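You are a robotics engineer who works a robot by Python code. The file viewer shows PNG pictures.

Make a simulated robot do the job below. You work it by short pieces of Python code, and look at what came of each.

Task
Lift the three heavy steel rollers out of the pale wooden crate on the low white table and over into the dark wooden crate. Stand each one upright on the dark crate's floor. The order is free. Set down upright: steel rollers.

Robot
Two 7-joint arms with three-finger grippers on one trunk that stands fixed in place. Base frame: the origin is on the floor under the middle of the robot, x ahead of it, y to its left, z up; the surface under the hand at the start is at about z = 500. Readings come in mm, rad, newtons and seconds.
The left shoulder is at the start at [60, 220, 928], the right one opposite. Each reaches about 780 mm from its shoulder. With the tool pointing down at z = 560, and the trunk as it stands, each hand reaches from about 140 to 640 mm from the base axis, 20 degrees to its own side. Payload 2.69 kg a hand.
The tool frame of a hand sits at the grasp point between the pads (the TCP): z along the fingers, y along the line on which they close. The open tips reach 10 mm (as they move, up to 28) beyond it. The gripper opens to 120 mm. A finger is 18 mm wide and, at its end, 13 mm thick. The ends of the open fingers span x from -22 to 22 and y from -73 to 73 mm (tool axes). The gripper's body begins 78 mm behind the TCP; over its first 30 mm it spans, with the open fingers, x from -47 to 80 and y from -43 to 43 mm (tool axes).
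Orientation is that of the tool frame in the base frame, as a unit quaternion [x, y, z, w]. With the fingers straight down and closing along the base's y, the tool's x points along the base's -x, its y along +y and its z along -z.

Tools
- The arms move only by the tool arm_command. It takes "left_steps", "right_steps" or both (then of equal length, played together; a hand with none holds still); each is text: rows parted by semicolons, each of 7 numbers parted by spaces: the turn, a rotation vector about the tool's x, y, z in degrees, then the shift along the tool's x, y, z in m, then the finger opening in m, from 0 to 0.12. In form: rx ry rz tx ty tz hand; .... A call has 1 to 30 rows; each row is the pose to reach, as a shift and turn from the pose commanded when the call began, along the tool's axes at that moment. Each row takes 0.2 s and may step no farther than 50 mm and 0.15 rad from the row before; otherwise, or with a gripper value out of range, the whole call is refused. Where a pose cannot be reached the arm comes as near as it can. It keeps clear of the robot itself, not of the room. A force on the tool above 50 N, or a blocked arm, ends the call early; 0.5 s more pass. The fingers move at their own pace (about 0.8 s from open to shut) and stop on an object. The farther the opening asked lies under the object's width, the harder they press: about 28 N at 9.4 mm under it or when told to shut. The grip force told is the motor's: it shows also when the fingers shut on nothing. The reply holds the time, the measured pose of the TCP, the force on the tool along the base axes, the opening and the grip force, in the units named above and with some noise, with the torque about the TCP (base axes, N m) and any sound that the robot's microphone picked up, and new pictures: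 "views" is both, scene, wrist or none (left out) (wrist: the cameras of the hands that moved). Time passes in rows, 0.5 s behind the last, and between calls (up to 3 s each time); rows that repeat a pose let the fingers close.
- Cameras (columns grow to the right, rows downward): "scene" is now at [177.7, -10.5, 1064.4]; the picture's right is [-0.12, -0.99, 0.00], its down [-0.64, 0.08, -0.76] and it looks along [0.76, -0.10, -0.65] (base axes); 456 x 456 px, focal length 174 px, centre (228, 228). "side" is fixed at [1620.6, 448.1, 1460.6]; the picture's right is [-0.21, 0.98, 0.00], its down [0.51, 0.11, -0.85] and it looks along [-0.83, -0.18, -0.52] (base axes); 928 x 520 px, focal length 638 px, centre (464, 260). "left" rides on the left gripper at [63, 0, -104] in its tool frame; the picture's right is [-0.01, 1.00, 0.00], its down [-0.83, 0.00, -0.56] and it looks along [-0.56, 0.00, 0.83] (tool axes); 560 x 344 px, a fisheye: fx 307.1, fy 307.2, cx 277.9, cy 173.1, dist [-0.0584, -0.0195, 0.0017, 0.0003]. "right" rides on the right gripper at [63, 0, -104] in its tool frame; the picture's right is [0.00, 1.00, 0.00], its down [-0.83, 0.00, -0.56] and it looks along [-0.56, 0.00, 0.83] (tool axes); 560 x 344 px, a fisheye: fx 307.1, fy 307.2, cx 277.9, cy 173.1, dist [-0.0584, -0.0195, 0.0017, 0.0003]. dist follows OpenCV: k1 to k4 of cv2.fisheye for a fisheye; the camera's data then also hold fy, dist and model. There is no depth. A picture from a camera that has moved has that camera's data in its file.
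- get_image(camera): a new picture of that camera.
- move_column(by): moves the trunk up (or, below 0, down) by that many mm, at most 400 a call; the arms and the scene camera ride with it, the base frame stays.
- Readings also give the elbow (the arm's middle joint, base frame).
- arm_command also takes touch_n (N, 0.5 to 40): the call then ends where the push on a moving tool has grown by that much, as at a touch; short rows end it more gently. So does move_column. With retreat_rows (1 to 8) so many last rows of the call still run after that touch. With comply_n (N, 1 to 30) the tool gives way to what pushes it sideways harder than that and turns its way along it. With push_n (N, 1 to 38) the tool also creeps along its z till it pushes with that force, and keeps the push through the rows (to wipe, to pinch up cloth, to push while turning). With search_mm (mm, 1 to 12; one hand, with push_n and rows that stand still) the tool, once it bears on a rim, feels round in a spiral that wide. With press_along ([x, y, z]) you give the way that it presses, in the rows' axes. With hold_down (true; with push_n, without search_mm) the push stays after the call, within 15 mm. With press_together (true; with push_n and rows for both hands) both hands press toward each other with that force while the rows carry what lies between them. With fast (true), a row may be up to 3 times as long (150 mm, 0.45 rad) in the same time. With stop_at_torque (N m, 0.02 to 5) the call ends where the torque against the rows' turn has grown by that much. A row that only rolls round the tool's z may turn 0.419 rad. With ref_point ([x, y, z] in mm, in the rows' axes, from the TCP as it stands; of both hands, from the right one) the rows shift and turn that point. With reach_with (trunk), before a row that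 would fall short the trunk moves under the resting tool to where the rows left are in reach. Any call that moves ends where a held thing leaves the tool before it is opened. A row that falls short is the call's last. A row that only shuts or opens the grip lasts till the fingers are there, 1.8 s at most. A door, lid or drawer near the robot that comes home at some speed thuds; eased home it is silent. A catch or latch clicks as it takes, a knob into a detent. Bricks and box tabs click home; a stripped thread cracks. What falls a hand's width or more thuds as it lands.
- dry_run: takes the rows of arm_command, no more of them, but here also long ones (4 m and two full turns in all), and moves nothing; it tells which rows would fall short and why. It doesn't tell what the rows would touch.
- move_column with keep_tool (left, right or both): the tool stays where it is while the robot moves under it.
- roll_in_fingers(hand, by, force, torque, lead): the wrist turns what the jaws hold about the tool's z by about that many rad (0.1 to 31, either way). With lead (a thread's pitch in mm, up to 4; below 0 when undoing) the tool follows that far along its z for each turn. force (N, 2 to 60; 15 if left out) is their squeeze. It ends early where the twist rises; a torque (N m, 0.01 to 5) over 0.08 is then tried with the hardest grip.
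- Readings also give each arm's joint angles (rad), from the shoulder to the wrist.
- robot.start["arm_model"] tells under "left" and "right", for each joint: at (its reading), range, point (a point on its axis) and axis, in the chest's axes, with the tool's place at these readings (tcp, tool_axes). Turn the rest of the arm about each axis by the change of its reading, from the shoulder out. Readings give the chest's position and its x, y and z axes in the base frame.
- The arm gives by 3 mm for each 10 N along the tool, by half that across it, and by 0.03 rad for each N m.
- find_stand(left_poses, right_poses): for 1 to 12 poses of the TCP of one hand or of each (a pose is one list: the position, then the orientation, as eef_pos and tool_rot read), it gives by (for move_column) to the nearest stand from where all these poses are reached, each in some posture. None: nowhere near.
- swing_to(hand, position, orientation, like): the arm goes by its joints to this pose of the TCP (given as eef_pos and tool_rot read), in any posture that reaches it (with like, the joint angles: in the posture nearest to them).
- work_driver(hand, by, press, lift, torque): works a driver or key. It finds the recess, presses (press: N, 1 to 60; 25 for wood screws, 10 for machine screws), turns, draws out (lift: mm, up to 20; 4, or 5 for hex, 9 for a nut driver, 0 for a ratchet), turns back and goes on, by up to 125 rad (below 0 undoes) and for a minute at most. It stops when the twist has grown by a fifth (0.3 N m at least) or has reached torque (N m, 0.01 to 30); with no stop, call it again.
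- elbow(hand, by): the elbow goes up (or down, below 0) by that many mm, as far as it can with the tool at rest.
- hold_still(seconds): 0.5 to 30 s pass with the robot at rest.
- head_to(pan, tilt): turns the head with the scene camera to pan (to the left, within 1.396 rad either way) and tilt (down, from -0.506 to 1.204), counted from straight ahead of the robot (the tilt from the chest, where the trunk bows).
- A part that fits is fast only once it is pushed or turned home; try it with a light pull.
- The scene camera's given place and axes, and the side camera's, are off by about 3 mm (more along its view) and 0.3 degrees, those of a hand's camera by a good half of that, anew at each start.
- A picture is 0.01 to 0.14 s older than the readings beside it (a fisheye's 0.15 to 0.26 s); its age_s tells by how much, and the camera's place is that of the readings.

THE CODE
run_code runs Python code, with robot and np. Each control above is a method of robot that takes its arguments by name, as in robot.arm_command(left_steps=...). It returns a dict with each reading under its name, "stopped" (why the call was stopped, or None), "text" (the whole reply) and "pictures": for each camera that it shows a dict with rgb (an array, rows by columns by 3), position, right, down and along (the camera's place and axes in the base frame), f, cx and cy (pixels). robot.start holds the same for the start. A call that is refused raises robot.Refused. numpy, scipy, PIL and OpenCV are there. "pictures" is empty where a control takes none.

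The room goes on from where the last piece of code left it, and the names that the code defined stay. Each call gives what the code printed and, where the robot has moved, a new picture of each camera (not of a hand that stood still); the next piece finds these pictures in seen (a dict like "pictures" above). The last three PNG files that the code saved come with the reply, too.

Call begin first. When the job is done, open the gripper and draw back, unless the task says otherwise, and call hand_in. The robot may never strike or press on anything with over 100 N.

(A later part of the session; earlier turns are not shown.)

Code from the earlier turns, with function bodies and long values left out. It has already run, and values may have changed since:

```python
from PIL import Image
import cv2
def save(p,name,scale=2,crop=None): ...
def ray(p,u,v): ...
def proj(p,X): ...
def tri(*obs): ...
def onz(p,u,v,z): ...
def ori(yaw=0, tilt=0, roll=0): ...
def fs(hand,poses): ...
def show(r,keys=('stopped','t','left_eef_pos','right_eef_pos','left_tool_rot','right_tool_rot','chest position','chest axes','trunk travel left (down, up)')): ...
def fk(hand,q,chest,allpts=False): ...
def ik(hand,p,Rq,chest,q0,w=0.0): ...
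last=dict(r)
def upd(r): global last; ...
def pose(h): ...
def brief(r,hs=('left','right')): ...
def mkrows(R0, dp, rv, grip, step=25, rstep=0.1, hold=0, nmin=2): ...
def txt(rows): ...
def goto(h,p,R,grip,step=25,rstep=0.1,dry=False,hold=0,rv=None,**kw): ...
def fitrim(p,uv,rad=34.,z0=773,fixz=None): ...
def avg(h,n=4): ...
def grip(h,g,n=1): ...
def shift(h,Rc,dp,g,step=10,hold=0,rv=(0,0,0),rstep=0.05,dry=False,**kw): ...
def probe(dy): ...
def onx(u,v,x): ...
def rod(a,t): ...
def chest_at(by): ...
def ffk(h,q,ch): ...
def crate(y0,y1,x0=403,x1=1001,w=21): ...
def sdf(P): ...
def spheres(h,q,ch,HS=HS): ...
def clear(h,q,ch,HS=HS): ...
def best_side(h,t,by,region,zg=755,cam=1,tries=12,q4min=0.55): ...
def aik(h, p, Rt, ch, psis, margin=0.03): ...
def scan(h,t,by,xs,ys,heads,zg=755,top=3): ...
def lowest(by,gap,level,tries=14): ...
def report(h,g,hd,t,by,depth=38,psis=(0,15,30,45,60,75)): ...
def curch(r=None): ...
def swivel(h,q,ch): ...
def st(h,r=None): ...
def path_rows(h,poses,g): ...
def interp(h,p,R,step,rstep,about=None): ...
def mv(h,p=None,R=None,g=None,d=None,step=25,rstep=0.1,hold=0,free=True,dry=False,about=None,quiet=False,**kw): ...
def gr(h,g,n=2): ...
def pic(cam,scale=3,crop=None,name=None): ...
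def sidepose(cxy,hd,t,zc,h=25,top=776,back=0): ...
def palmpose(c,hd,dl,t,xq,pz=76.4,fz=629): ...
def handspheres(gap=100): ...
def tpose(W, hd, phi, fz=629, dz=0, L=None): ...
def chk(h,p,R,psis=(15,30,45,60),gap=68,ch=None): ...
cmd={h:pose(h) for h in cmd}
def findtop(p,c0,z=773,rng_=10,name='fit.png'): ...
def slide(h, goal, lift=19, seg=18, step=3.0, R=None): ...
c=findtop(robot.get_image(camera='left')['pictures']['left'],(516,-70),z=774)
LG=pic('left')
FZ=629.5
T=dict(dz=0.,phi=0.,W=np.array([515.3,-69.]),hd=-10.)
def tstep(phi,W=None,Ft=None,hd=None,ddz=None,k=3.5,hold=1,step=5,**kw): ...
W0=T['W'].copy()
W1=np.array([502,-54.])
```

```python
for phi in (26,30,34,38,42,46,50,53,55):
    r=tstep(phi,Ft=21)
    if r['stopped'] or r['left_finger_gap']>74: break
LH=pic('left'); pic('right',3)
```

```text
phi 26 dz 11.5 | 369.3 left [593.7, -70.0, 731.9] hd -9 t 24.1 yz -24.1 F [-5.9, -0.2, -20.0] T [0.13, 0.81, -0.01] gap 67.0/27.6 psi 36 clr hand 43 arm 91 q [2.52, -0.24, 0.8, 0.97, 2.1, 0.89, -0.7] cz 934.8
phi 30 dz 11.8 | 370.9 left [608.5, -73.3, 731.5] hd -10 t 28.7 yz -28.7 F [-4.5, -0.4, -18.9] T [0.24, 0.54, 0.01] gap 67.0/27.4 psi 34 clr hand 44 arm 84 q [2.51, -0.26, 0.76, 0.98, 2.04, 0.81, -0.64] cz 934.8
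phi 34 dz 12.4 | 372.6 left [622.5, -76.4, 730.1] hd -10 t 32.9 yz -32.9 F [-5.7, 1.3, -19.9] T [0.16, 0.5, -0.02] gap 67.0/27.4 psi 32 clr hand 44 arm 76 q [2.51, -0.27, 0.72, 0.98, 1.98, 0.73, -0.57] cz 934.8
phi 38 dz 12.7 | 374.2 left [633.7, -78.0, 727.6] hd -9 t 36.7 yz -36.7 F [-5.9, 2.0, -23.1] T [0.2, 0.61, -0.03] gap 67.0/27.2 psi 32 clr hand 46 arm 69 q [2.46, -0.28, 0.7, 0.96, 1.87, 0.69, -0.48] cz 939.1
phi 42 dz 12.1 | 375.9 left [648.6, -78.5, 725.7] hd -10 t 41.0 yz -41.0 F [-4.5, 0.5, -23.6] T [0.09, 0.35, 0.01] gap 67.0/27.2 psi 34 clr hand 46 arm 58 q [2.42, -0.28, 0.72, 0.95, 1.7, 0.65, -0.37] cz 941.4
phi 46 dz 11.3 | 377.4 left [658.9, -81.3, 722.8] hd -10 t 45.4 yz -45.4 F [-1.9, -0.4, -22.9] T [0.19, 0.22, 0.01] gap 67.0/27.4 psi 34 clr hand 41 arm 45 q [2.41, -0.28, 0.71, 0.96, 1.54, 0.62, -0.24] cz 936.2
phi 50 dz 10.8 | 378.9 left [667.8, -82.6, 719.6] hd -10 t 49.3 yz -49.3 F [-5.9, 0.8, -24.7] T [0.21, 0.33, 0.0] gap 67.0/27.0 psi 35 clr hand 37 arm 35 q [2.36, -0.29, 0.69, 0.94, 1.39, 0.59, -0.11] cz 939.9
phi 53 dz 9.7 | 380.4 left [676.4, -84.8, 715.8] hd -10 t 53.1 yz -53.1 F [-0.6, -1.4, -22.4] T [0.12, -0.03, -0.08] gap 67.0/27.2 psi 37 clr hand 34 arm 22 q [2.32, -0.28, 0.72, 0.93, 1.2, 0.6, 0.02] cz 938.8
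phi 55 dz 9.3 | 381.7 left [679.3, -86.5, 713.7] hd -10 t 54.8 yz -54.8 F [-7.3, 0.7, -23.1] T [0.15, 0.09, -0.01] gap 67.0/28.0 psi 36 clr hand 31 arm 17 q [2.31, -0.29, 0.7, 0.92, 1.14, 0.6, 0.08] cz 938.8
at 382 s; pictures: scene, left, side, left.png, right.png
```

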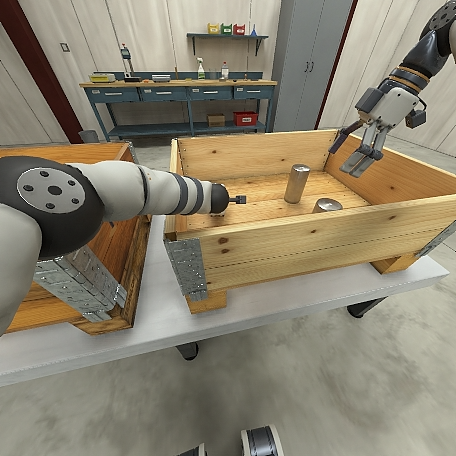

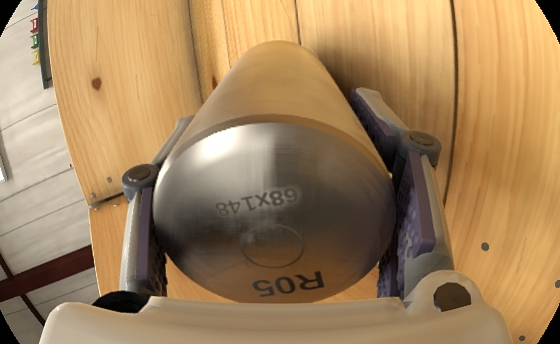

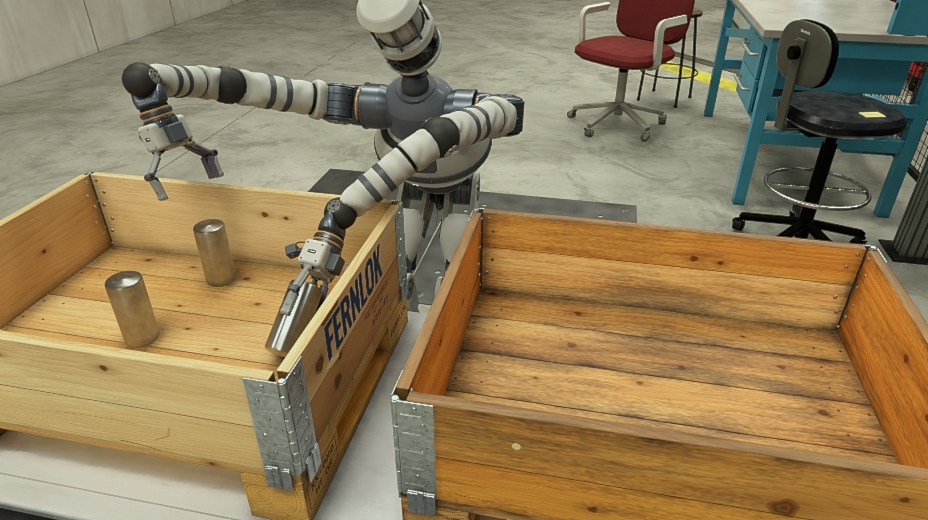

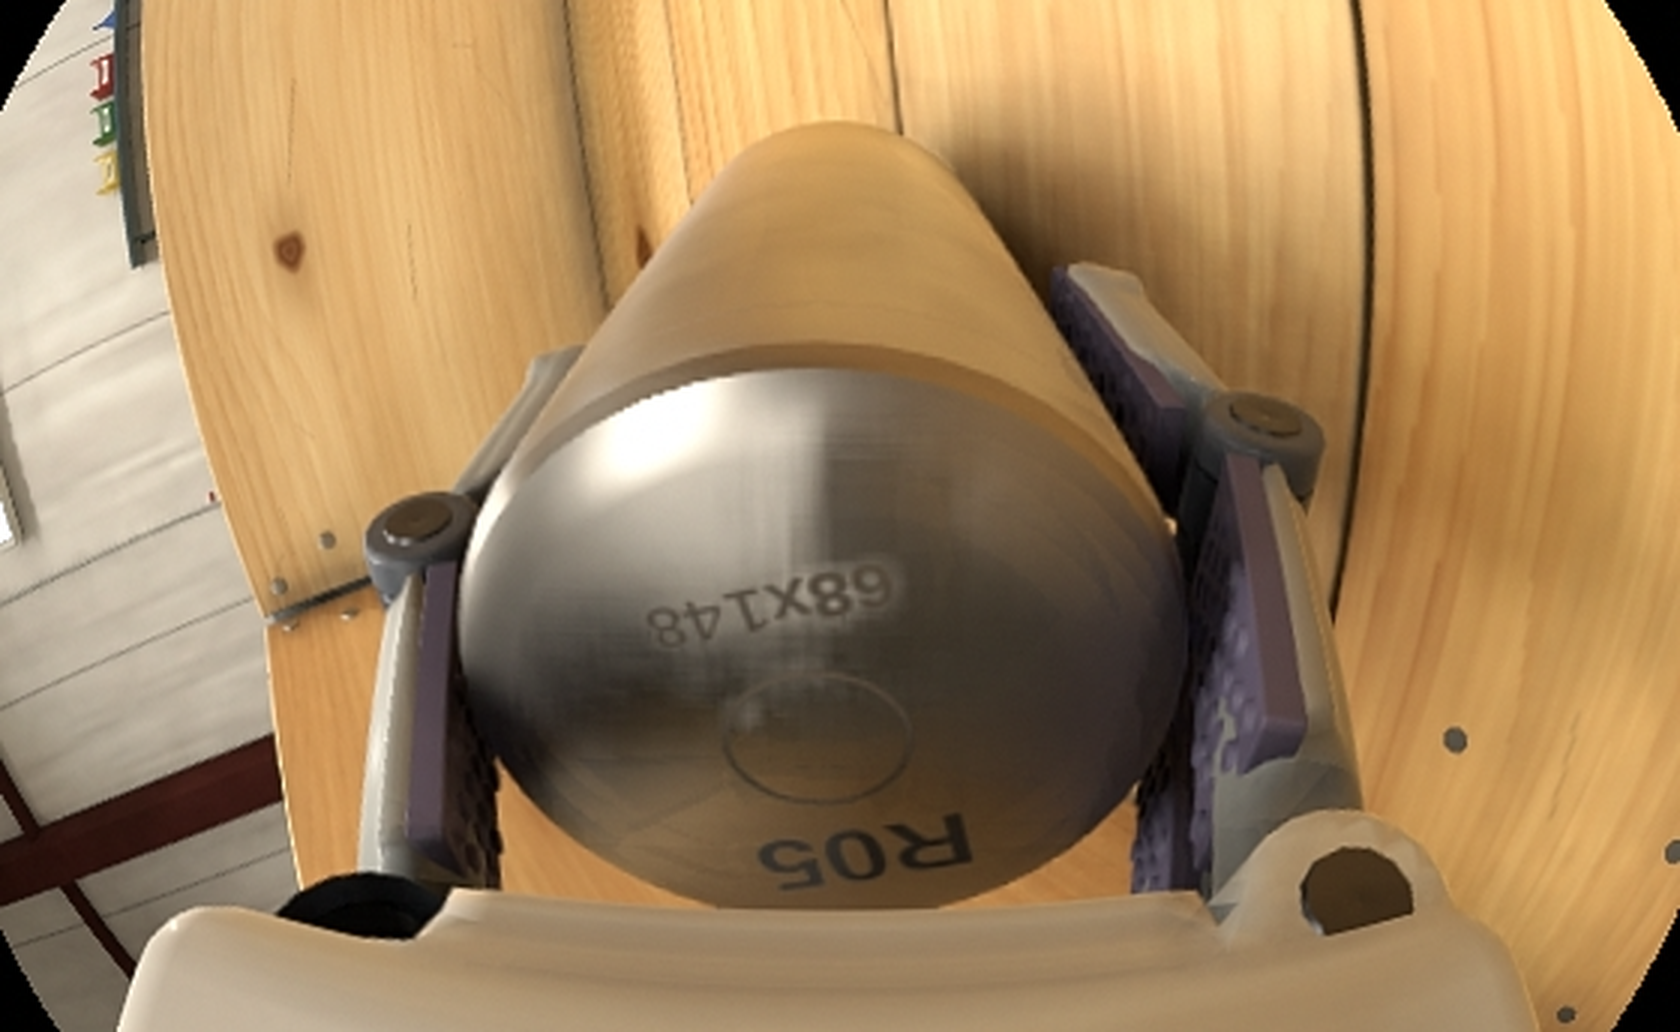

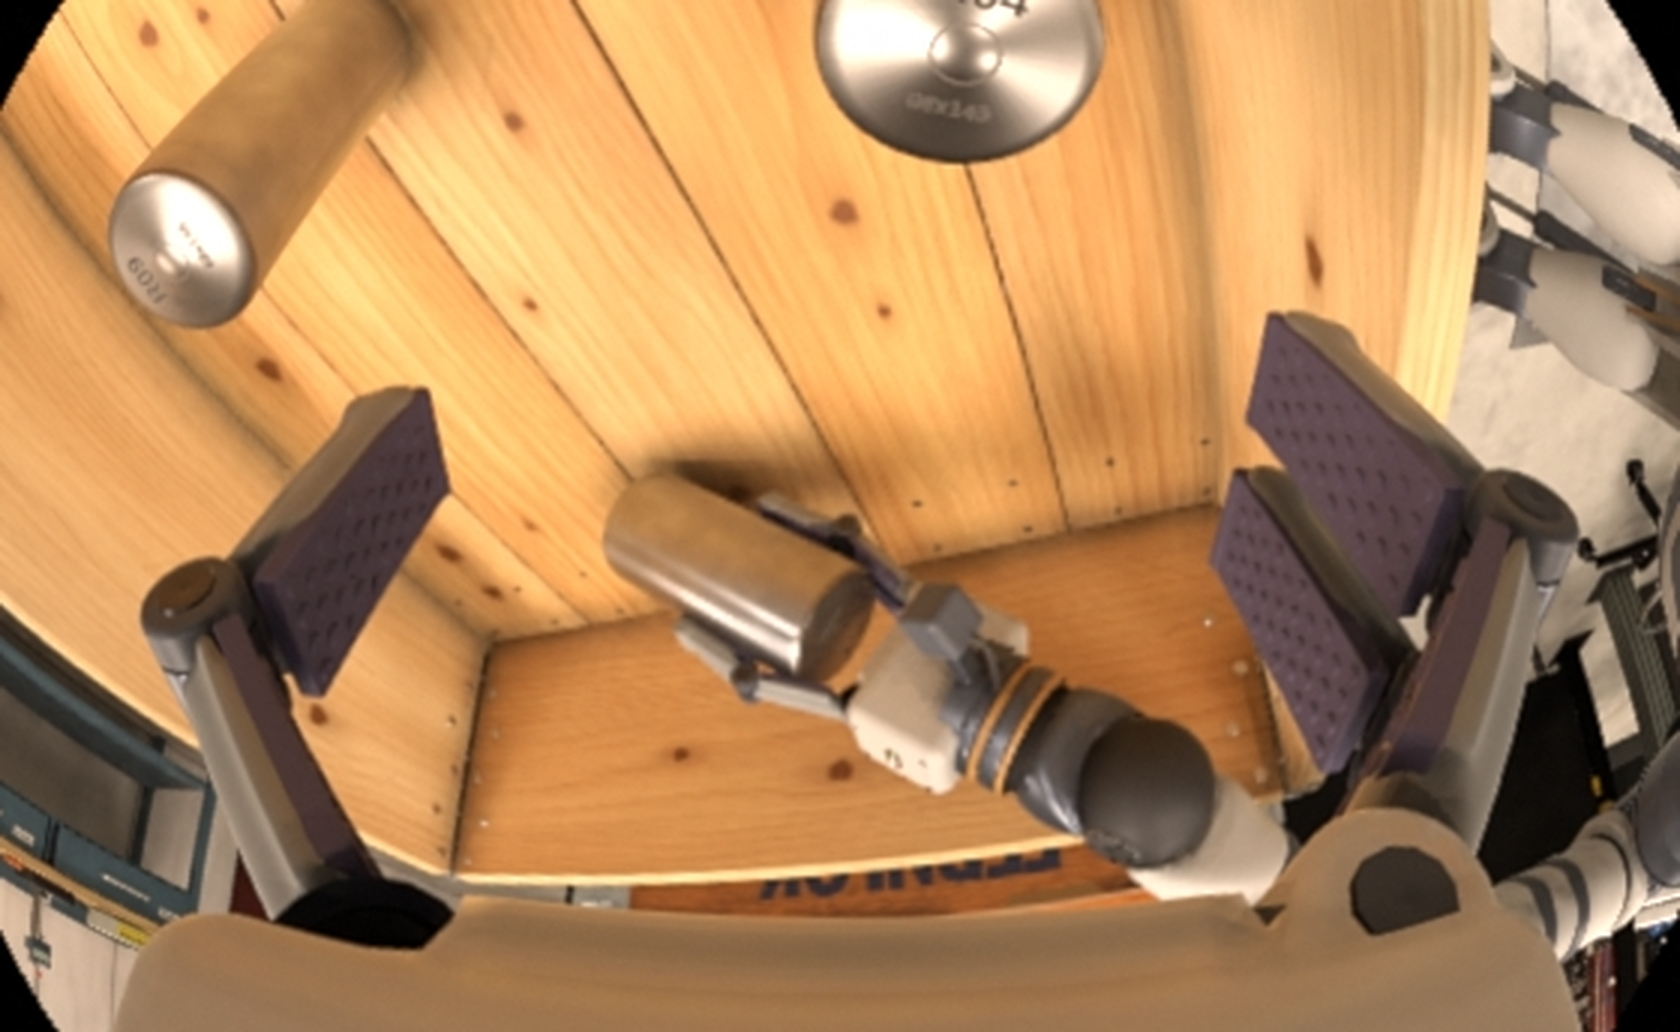

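```python
r=upd(robot.elbow(hand='left',by=20)); st('left')
for phi in (57,58.5):
    r=tstep(phi,Ft=24,hold=1)
for i in range(7):
    r=tstep(58.5,ddz=1.8,hold=2)
    if r['stopped'] or r['left_finger_gap']>70 or r['left_contact_force'][2]<-40: break
LH=pic('left'); pic('right',6,(170,130,400,310))
```

```text
382.6 left [679.6, -86.8, 713.6] hd -10 t 54.9 yz -54.9 F [-5.3, -0.7, -22.6] T [0.07, -0.02, -0.09] gap 67.0/27.7 psi 29 clr hand 30 arm 18 q [2.32, -0.34, 0.59, 0.91, 1.2, 0.53, 0.13] cz 942.5
phi 57 dz 9.7 | 384.0 left [684.7, -86.5, 710.8] hd -10 t 56.7 yz -56.7 F [-4.4, -1.5, -23.7] T [0.14, 0.0, -0.08] gap 67.0/27.6 psi 39 clr hand 27 arm 8 q [2.23, -0.29, 0.72, 0.88, 1.03, 0.6, 0.12] cz 945.7
phi 58.5 dz 9.8 | 385.1 left [688.0, -87.2, 708.8] hd -10 t 58.5 yz -58.5 F [-3.8, 0.1, -24.8] T [0.12, -0.01, -0.03] gap 67.0/27.1 psi 39 clr hand 25 arm 2 q [2.22, -0.29, 0.7, 0.87, 0.96, 0.59, 0.18] cz 945.6
phi 58.5 dz 11.6 | 386.1 left [688.3, -87.3, 709.1] hd -10 t 58.3 yz -58.3 F [1.9, -0.1, -29.9] T [0.1, 0.05, -0.04] gap 67.0/26.6 psi 39 clr hand 24 arm 3 q [2.22, -0.29, 0.7, 0.86, 0.97, 0.6, 0.17] cz 945.6
phi 58.5 dz 13.4 | 387.2 left [688.5, -86.2, 709.4] hd -10 t 57.9 yz -57.9 F [0.3, 0.3, -32.4] T [0.16, 0.22, -0.04] gap 67.0/27.5 psi 39 clr hand 25 arm 5 q [2.22, -0.3, 0.7, 0.86, 0.99, 0.59, 0.15] cz 945.6
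phi 58.5 dz 15.2 | 388.3 left [687.2, -85.8, 710.4] hd -10 t 57.6 yz -57.6 F [1.5, 0.1, -35.9] T [0.17, 0.3, -0.03] gap 67.0/27.1 psi 39 clr hand 26 arm 5 q [2.22, -0.29, 0.71, 0.87, 1.0, 0.59, 0.15] cz 945.6
phi 58.5 dz 17.0 | 389.4 left [687.3, -86.3, 710.6] hd -10 t 57.5 yz -57.5 F [0.9, 1.3, -37.7] T [0.31, 0.35, 0.09] gap 67.0/27.4 psi 39 clr hand 27 arm 7 q [2.22, -0.3, 0.71, 0.86, 1.01, 0.6, 0.14] cz 946.9
phi 58.5 dz 18.8 | 390.5 left [688.1, -85.5, 712.6] hd -10 t 57.3 yz -57.3 F [0.4, 0.6, -38.0] T [0.17, 0.49, 0.0] gap 67.0/27.1 psi 39 clr hand 29 arm 8 q [2.23, -0.29, 0.71, 0.87, 1.02, 0.6, 0.13] cz 946.9
phi 58.5 dz 20.6 | 391.6 left [688.4, -85.4, 713.1] hd -10 t 56.9 yz -56.9 F [-0.7, 0.2, -39.1] T [0.28, 0.68, 0.03] gap 67.0/27.0 psi 39 clr hand 30 arm 10 q [2.23, -0.29, 0.72, 0.86, 1.03, 0.59, 0.11] cz 946.9
phi 58.5 dz 22.4 | 392.7 left [687.6, -86.4, 714.2] hd -10 t 56.9 yz -56.9 F [-0.2, -0.7, -40.3] T [0.28, 0.71, -0.02] gap 67.0/27.7 psi 39 clr hand 31 arm 10 q [2.24, -0.29, 0.72, 0.87, 1.04, 0.6, 0.11] cz 946.9
at 393 s; pictures: scene, left, side, left.png, right.png
```

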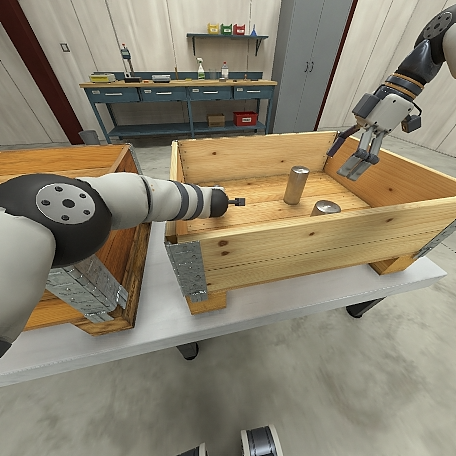

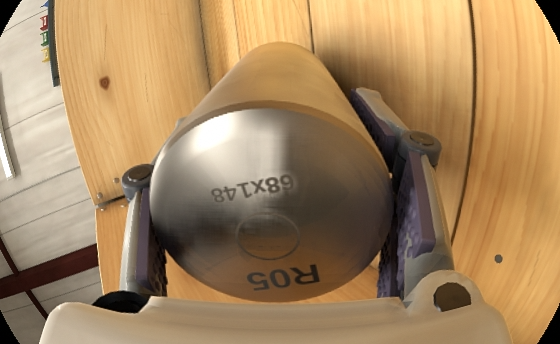

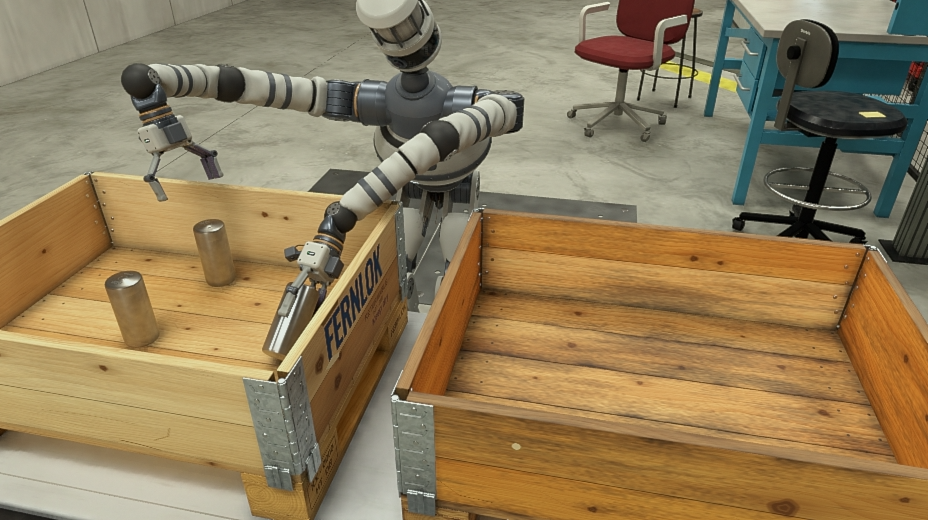

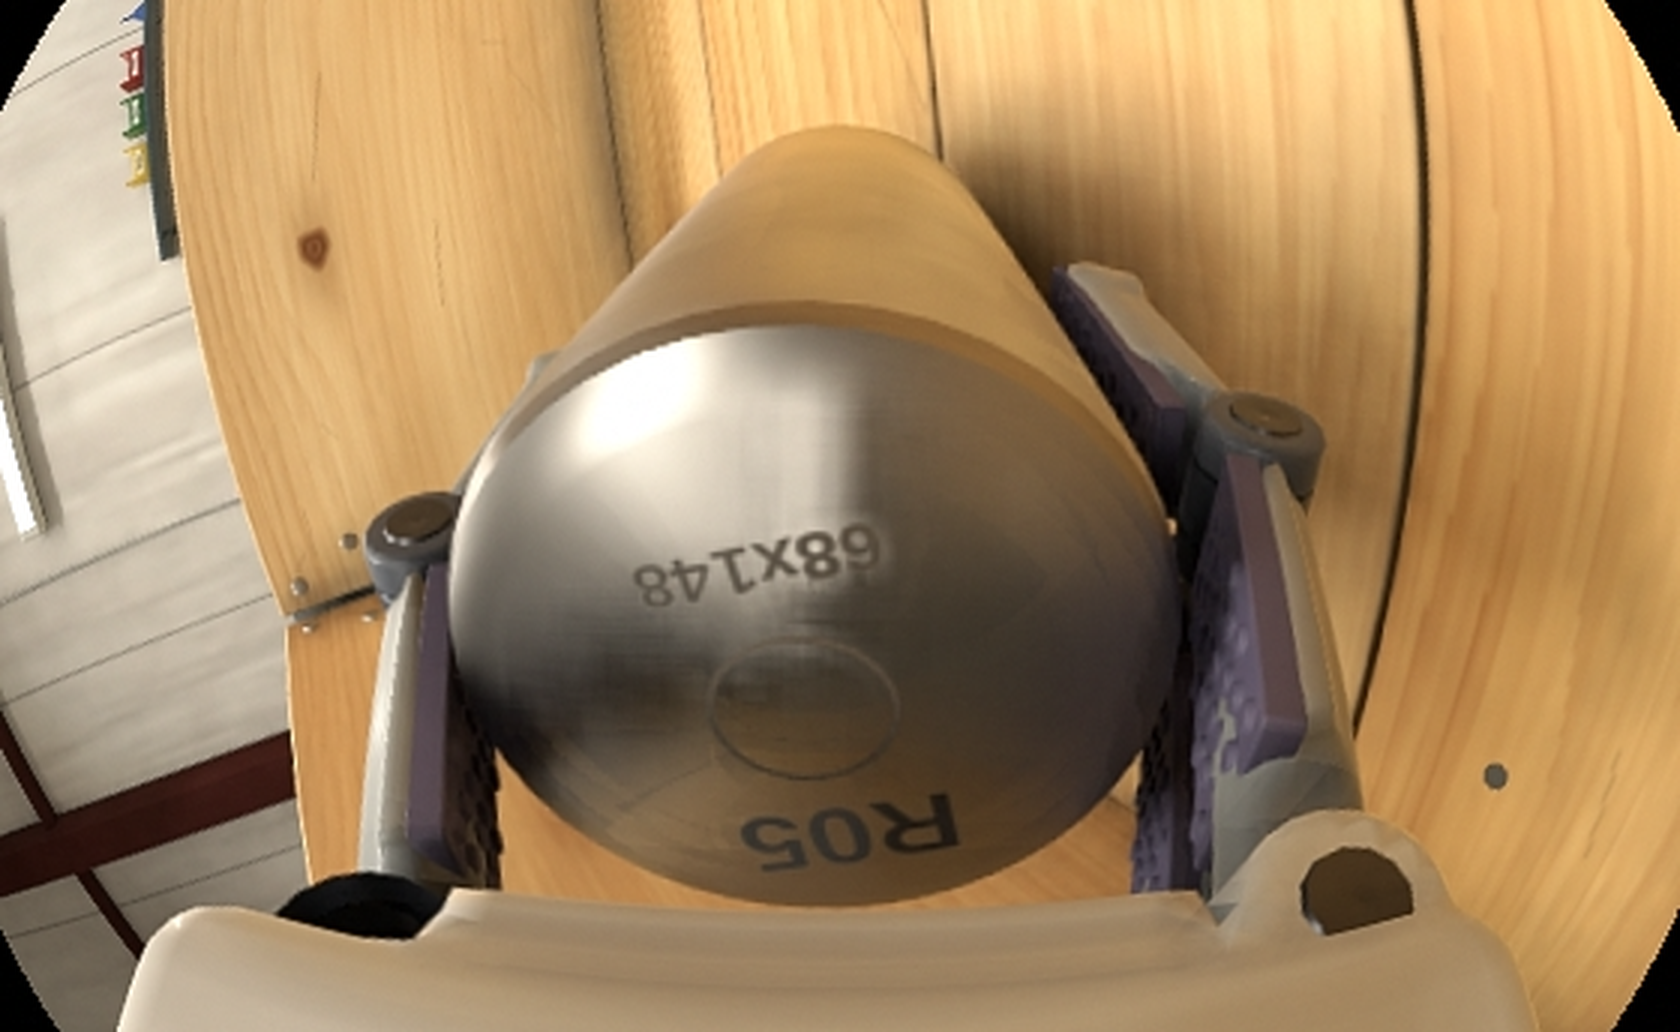

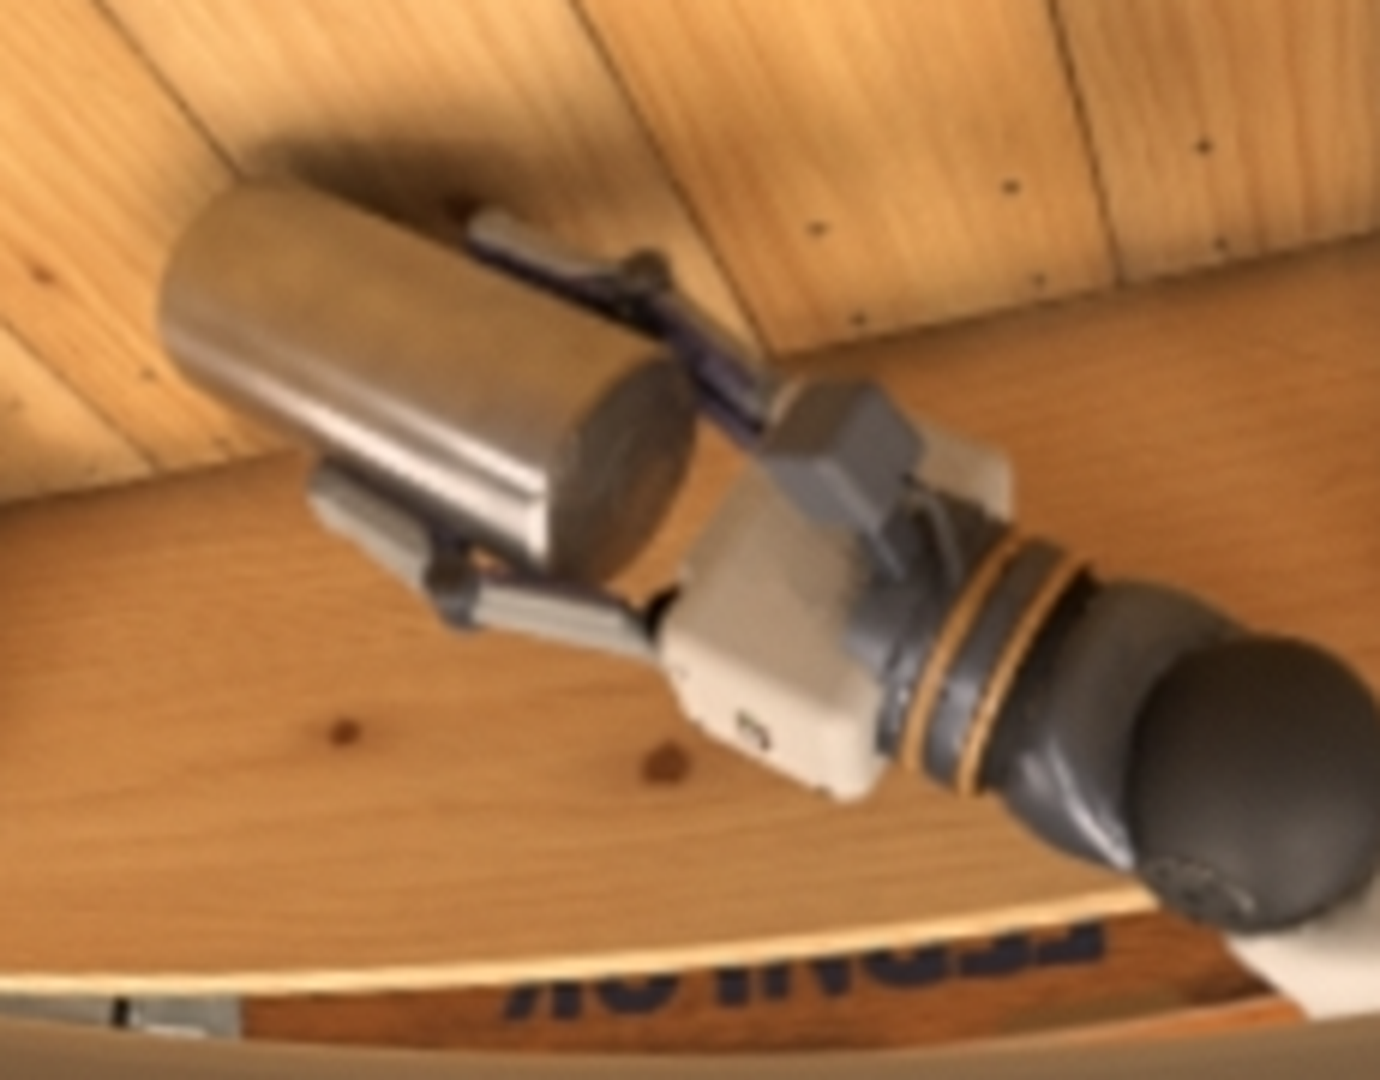

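```python
def wrist(h='left'):
    p,R=cmd[h]; return p-220.3*R.as_matrix()[:,2]
def wmove(W,hd,phi,step=10,rstep=0.03,hold=0,dry=False,**kw):
    R=ori(hd,phi,-90); p=np.array(W,float)+220.3*R.as_matrix()[:,2]
    return mv('left',p,R,step=step,rstep=rstep,hold=hold,free=False,about=(0,0,-220.3),dry=dry,**kw)
def crop(p): return Image.fromarray(p['rgb']).crop((120,30,440,320)).resize((800,725),Image.LANCZOS)
def pair(a,b,name='cmp.png'):
    im=Image.new('RGB',(1600,725));im.paste(crop(a),(0,0));im.paste(crop(b),(800,0));im.save(name)
Wp=wrist();print(Wp)
wmove(Wp,-10,65,rstep=0.02,hold=2)
a=robot.get_image(camera='left')['pictures']['left']
r=upd(robot.hold_still(seconds=4)); st('left')
b=robot.get_image(camera='left')['pictures']['left']
pair(a,b)
print(cv2.phaseCorrelate(a['rgb'][165:290,200:340,1].astype(np.float32),b['rgb'][165:290,200:340,1].astype(np.float32)))
```

```text
[502.         -54.         844.79520859]
394.9 left [692.5, -87.7, 735.7] hd -10 t 62.0 yz -62.0 F [0.0, 0.8, -41.6] T [0.32, 0.81, 0.01] gap 67.0/27.6 psi 46 clr hand 44 arm 11 q [2.18, -0.25, 0.82, 0.89, 0.79, 0.66, 0.22] cz 956.5 STOP stopped in row 9 (left hand): the force on the tool passed its limit at 53 N (the readings are from after the stop); the commanded pose is now the measured one
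  >> stops so far: 1, the hardest at 53 N
  >> stopped in row 9 (left hand): the force on the tool passed its limit at 53 N (the readings are from after the stop); the commanded pose is now the measured one
398.9 left [692.5, -88.0, 735.8] hd -10 t 62.0 yz -62.0 F [0.0, -0.2, -41.2] T [0.28, 0.8, -0.01] gap 67.0/26.9 psi 46 clr hand 44 arm 12 q [2.18, -0.25, 0.82, 0.89, 0.79, 0.66, 0.22] cz 956.2
  >> stops so far: 1, the hardest at 53 N
((-0.14814106986308673, 0.4673016014921174), 0.9677922374937269)
at 399 s; hardest force stop 53 N; pictures: scene, left, side, cmp.png
```

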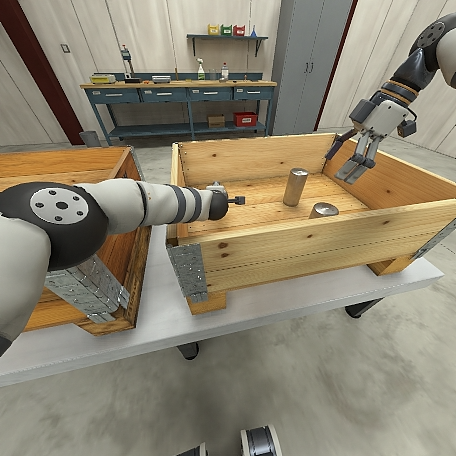

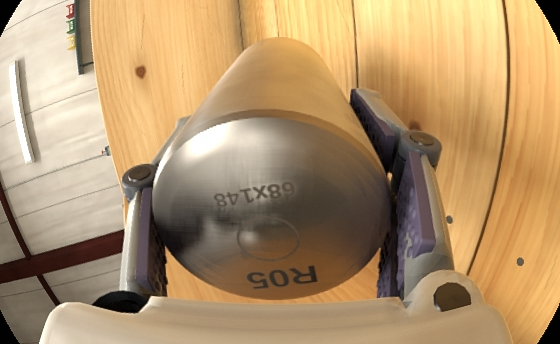

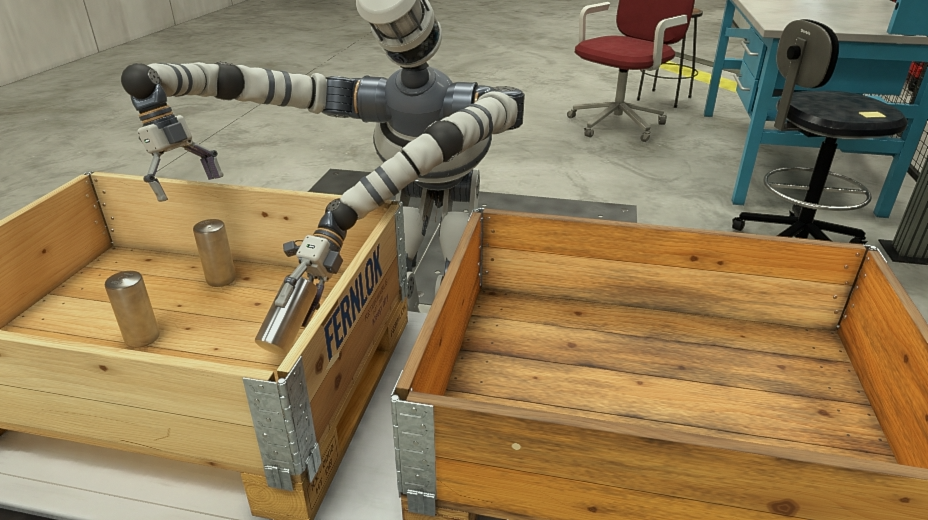

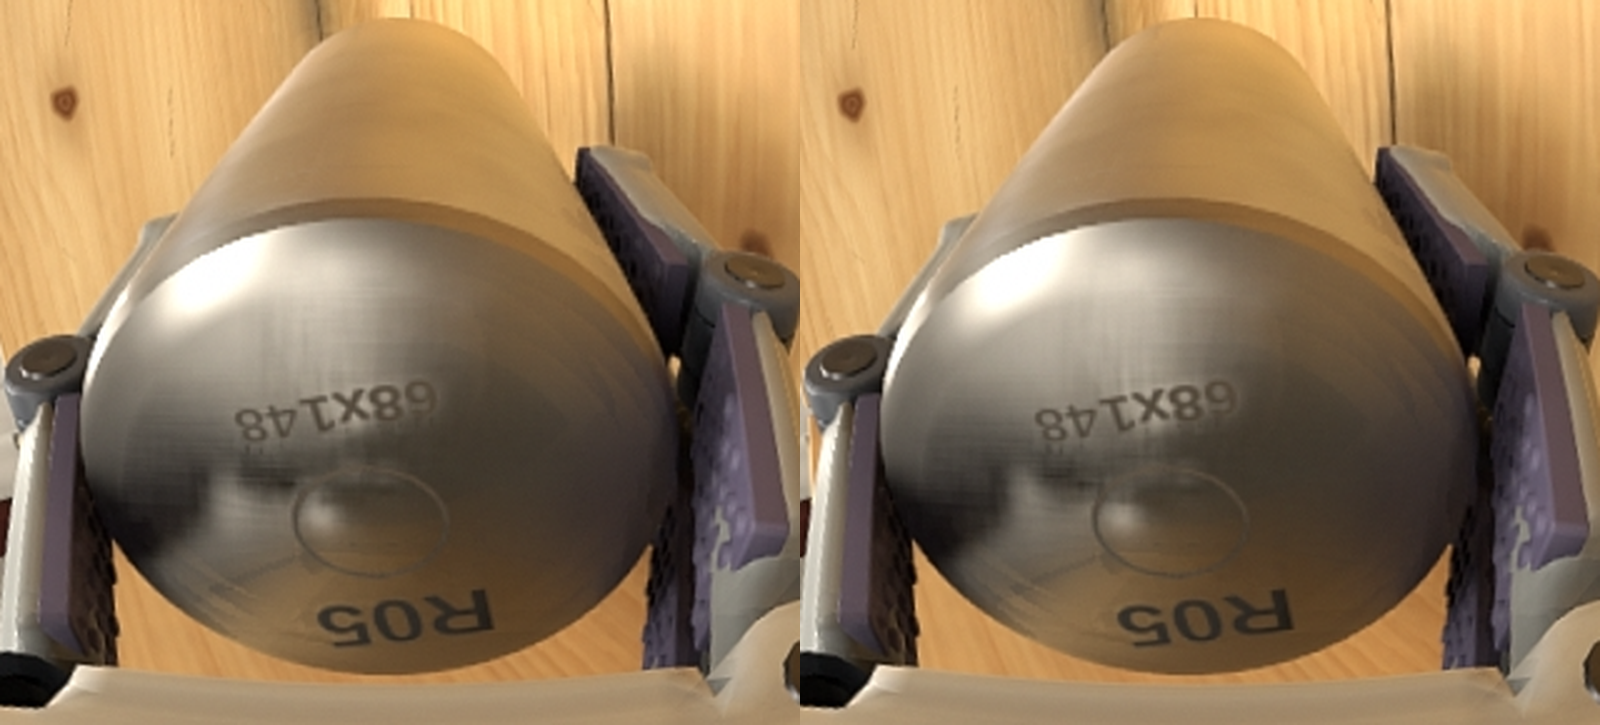

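```python
W=wrist();print(W)
r=wmove(W+[-4,5,5],-10,70,rstep=0.012,hold=2)
if not r['stopped']:
    r=wmove(W+[-10,12,12],-10,79,rstep=0.012,hold=2)
b2=robot.get_image(camera='left')['pictures']['left']
pair(b,b2)
```

```text
[500.95208702 -53.52822426 839.01397184]
402.3 left [701.9, -85.4, 768.3] hd -10 t 70.4 yz -70.4 F [0.2, 0.8, -40.5] T [0.31, 0.89, 0.0] gap 67.0/27.6 psi 45 clr hand 39 arm 13 q [2.22, -0.22, 0.81, 0.96, 0.56, 0.73, 0.43] cz 956.2
  >> stops so far: 1, the hardest at 53 N
405.9 left [705.3, -79.5, 807.4] hd -10 t 79.4 yz -79.4 F [1.4, 0.1, -41.1] T [0.33, 0.94, -0.03] gap 67.0/26.9 psi 45 clr hand 36 arm 16 q [2.26, -0.19, 0.81, 1.05, 0.36, 0.84, 0.59] cz 956.2
  >> stops so far: 1, the hardest at 53 N
at 406 s; pictures: scene, left, side, cmp.png
```

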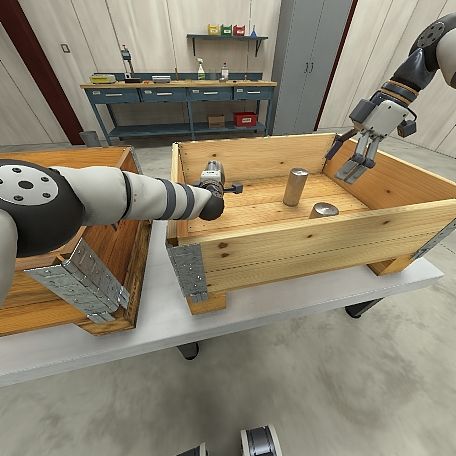

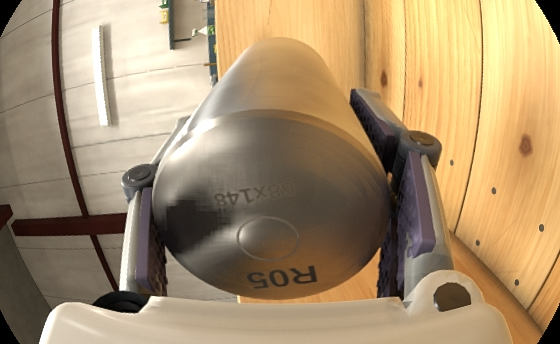

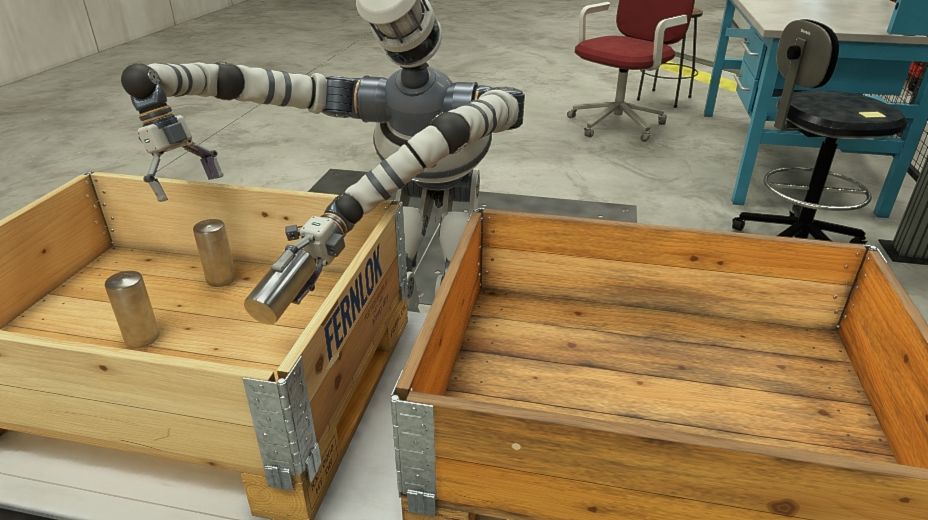

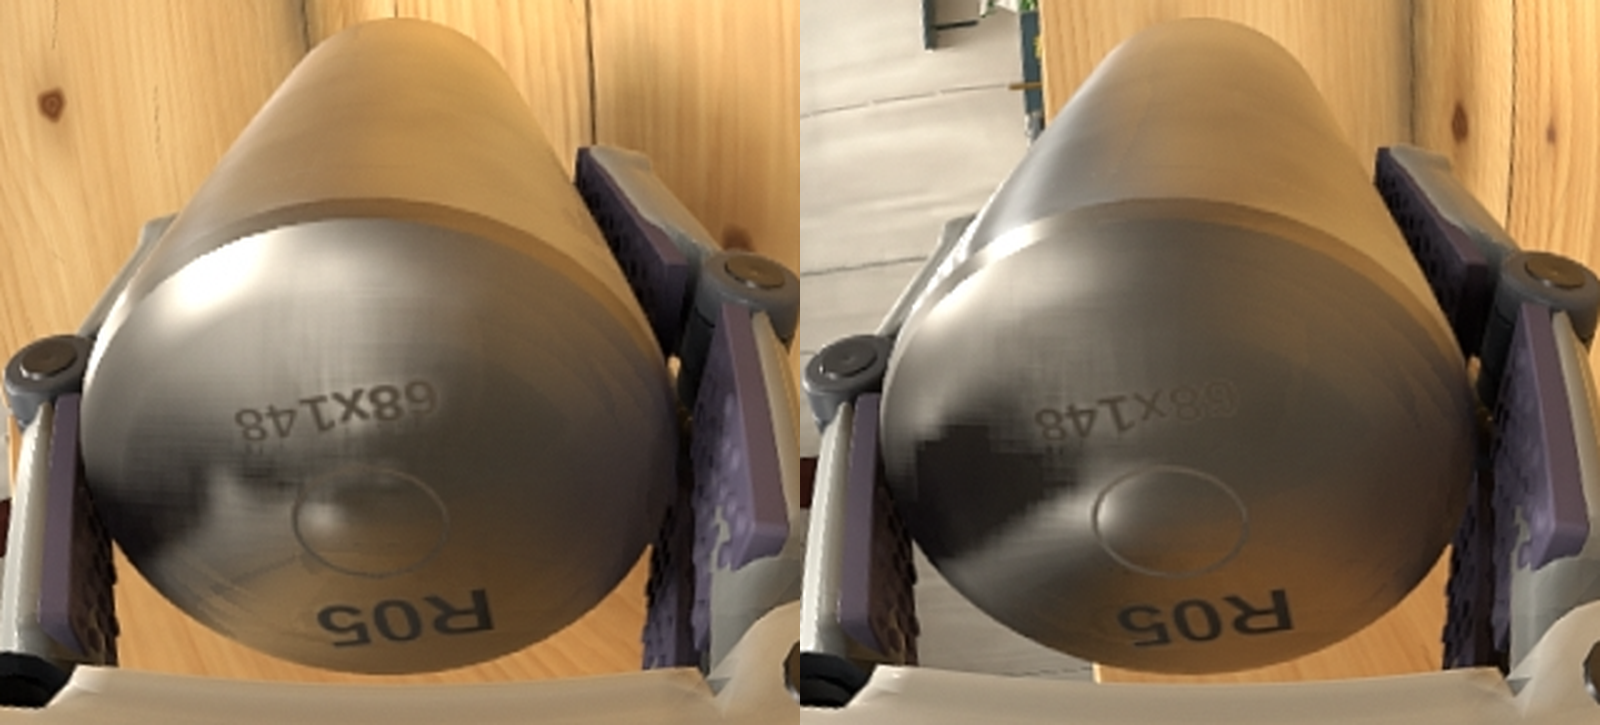

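```python
def chkw(W,hd,phi,psis=(0,15,30,45,60)):
    R=ori(hd,phi,-90); p=np.array(W,float)+220.3*R.as_matrix()[:,2]; ch=curch();o=[];HSg=handspheres(68);n=len(HSg)
    for psi,q in aik('left',p,R.as_matrix(),ch,np.radians(psis),margin=0.03):
        if q[5]>0:
            c_=clear('left',q,ch,HSg); o.append((round(np.degrees(psi)),round(c_[:n].min()),round(c_[n:].min()),q.round(2).tolist()))
    print(W,hd,phi); [print('    ',a) for a in o]
for W,hd,phi in (((480,-35,905),-10,82),((465,0,950),-8,83),((475,150,950),10,83),((510,310,950),30,83),((545,320,850),35,76),((545,320,798),35,64)):
    chkw(W,hd,phi)
print(wmove((480,-35,905),-10,82,step=4,dry=True))
r=wmove((480,-35,905),-10,82,step=4,hold=1)
if not r['stopped']: r=wmove((467,-5,950),-8,83,step=4,hold=1)
```

```text
(480, -35, 905) -10 82
     (15, 54, 56, [2.59, -0.34, 0.48, 1.21, 0.56, 0.75, 0.91])
     (30, 54, 56, [2.51, -0.22, 0.67, 1.21, 0.48, 0.83, 0.73])
     (45, 54, 56, [2.41, -0.12, 0.88, 1.21, 0.39, 0.89, 0.54])
     (60, 54, 54, [2.29, -0.04, 1.09, 1.21, 0.29, 0.95, 0.36])
(465, 0, 950) -8 83
     (15, 54, 86, [2.77, -0.23, 0.52, 1.43, 0.55, 0.79, 0.93])
     (30, 54, 86, [2.67, -0.09, 0.7, 1.43, 0.5, 0.88, 0.72])
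     (45, 54, 86, [2.55, 0.02, 0.9, 1.43, 0.42, 0.96, 0.52])
     (60, 54, 86, [2.41, 0.11, 1.12, 1.43, 0.34, 1.02, 0.33])
(475, 150, 950) 10 83
     (0, 41, 98, [2.89, -0.12, 0.12, 1.66, 0.48, 0.79, 1.26])
     (15, 41, 98, [2.85, 0.07, 0.3, 1.66, 0.48, 0.88, 1.02])
     (30, 41, 98, [2.78, 0.24, 0.5, 1.66, 0.44, 0.97, 0.8])
     (45, 41, 98, [2.66, 0.39, 0.72, 1.66, 0.38, 1.05, 0.58])
     (60, 41, 97, [2.51, 0.51, 0.97, 1.66, 0.31, 1.12, 0.37])
(510, 310, 950) 30 83
     (0, 106, 105, [2.79, 0.15, -0.13, 1.44, 0.52, 0.69, 1.19])
     (15, 106, 105, [2.79, 0.32, 0.07, 1.44, 0.51, 0.77, 0.96])
     (30, 106, 105, [2.76, 0.48, 0.29, 1.44, 0.46, 0.86, 0.74])
     (45, 106, 105, [2.68, 0.63, 0.53, 1.44, 0.4, 0.93, 0.53])
     (60, 106, 102, [2.55, 0.76, 0.82, 1.44, 0.33, 1.0, 0.33])
(545, 320, 850) 35 76
     (0, 53, 51, [2.44, 0.19, -0.07, 1.12, 0.7, 0.64, 1.08])
     (15, 53, 51, [2.43, 0.33, 0.16, 1.12, 0.62, 0.73, 0.9])
     (30, 53, 49, [2.39, 0.46, 0.4, 1.12, 0.53, 0.8, 0.72])
     (45, 53, 41, [2.31, 0.57, 0.66, 1.12, 0.43, 0.87, 0.55])
     (60, 53, 29, [2.19, 0.66, 0.95, 1.12, 0.32, 0.92, 0.38])
(545, 320, 798) 35 64
     (0, 17, 24, [2.28, 0.2, -0.04, 1.02, 0.86, 0.49, 0.96])
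     (15, 17, 21, [2.27, 0.32, 0.19, 1.02, 0.78, 0.59, 0.78])
     (30, 17, 14, [2.23, 0.44, 0.44, 1.02, 0.69, 0.67, 0.62])
     (45, 17, 4, [2.16, 0.54, 0.71, 1.02, 0.59, 0.75, 0.46])
     (60, 17, -10, [2.05, 0.62, 1.0, 1.02, 0.48, 0.82, 0.3])
every row is in reach
410.4 left [694.1, -73.3, 872.2] hd -10 t 82.8 yz -82.8 F [0.1, 0.4, -40.4] T [0.34, 0.92, 0.02] gap 67.0/27.5 psi 43 clr hand 54 arm 52 q [2.41, -0.13, 0.85, 1.21, 0.38, 0.9, 0.58] cz 956.2
  >> stops so far: 1, the hardest at 53 N
414.3 left [681.4, -34.7, 921.5] hd -8 t 83.8 yz -83.8 F [-0.1, 0.4, -41.2] T [0.29, 0.94, 0.05] gap 67.0/27.2 psi 42 clr hand 57 arm 83 q [2.56, -0.01, 0.87, 1.41, 0.43, 0.96, 0.57] cz 956.2
  >> stops so far: 1, the hardest at 53 N
at 414 s; pictures: scene, left, side
```

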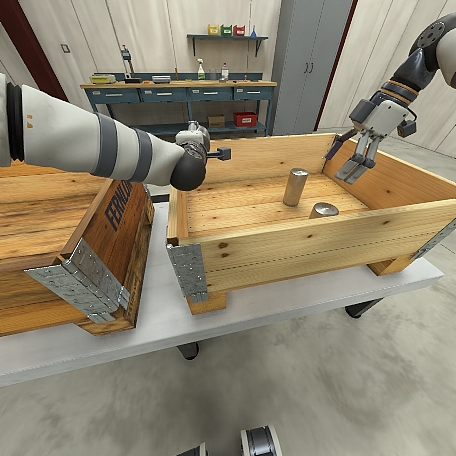

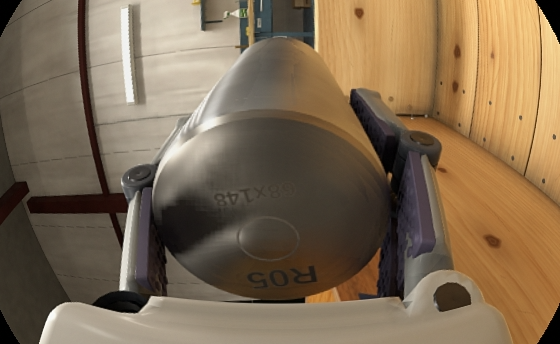

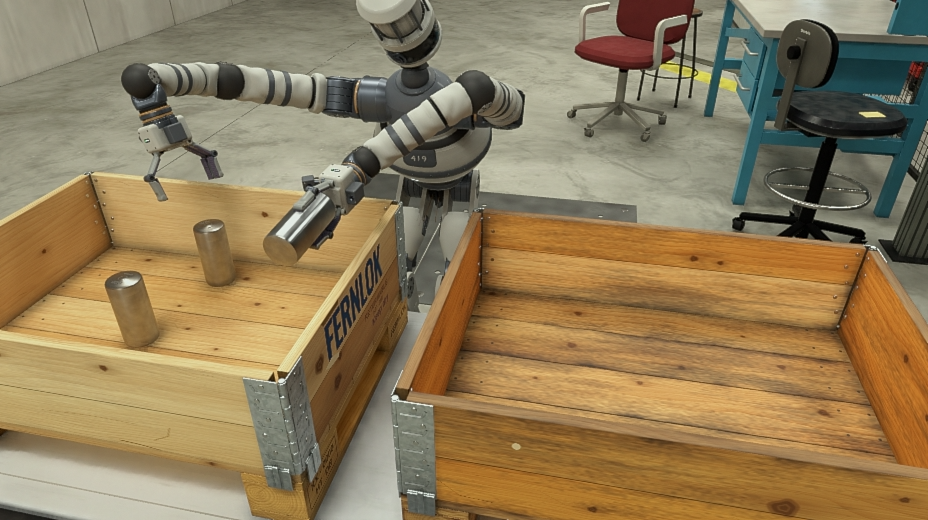

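```python
for W,hd,phi in (((463,95,950),3,83),((475,200,950),16,83),((510,305,945),32,83)):
    d_=wmove(W,hd,phi,step=8,dry=True)
    if 'every row' not in d_: print(d_); break
    r=wmove(W,hd,phi,step=8,hold=0)
    if r['stopped']: break
b3=robot.get_image(camera='left')['pictures']['left']
pair(b2,b3)
```

```text
418.8 left [680.1, 108.7, 921.3] hd 3 t 83.6 yz -83.6 F [-0.2, -0.8, -41.8] T [0.1, 0.97, 0.01] gap 67.0/26.8 psi 43 clr hand 52 arm 87 q [2.65, 0.26, 0.77, 1.66, 0.38, 1.06, 0.62] cz 954.5
  >> stops so far: 1, the hardest at 53 N
423.5 left [683.1, 261.8, 920.5] hd 16 t 83.5 yz -83.5 F [-0.4, -0.1, -40.5] T [-0.12, 0.96, -0.02] gap 67.0/26.7 psi 45 clr hand 37 arm 79 q [2.7, 0.5, 0.64, 1.7, 0.35, 1.07, 0.61] cz 955.3
  >> stops so far: 1, the hardest at 53 N
428.5 left [692.0, 422.3, 913.6] hd 32 t 83.1 yz -83.0 F [0.0, 0.5, -41.8] T [-0.38, 0.88, 0.02] gap 67.0/27.2 psi 45 clr hand 97 arm 95 q [2.67, 0.63, 0.54, 1.46, 0.41, 1.0, 0.56] cz 955.2
  >> stops so far: 1, the hardest at 53 N
at 428 s; pictures: scene, left, side, cmp.png
```

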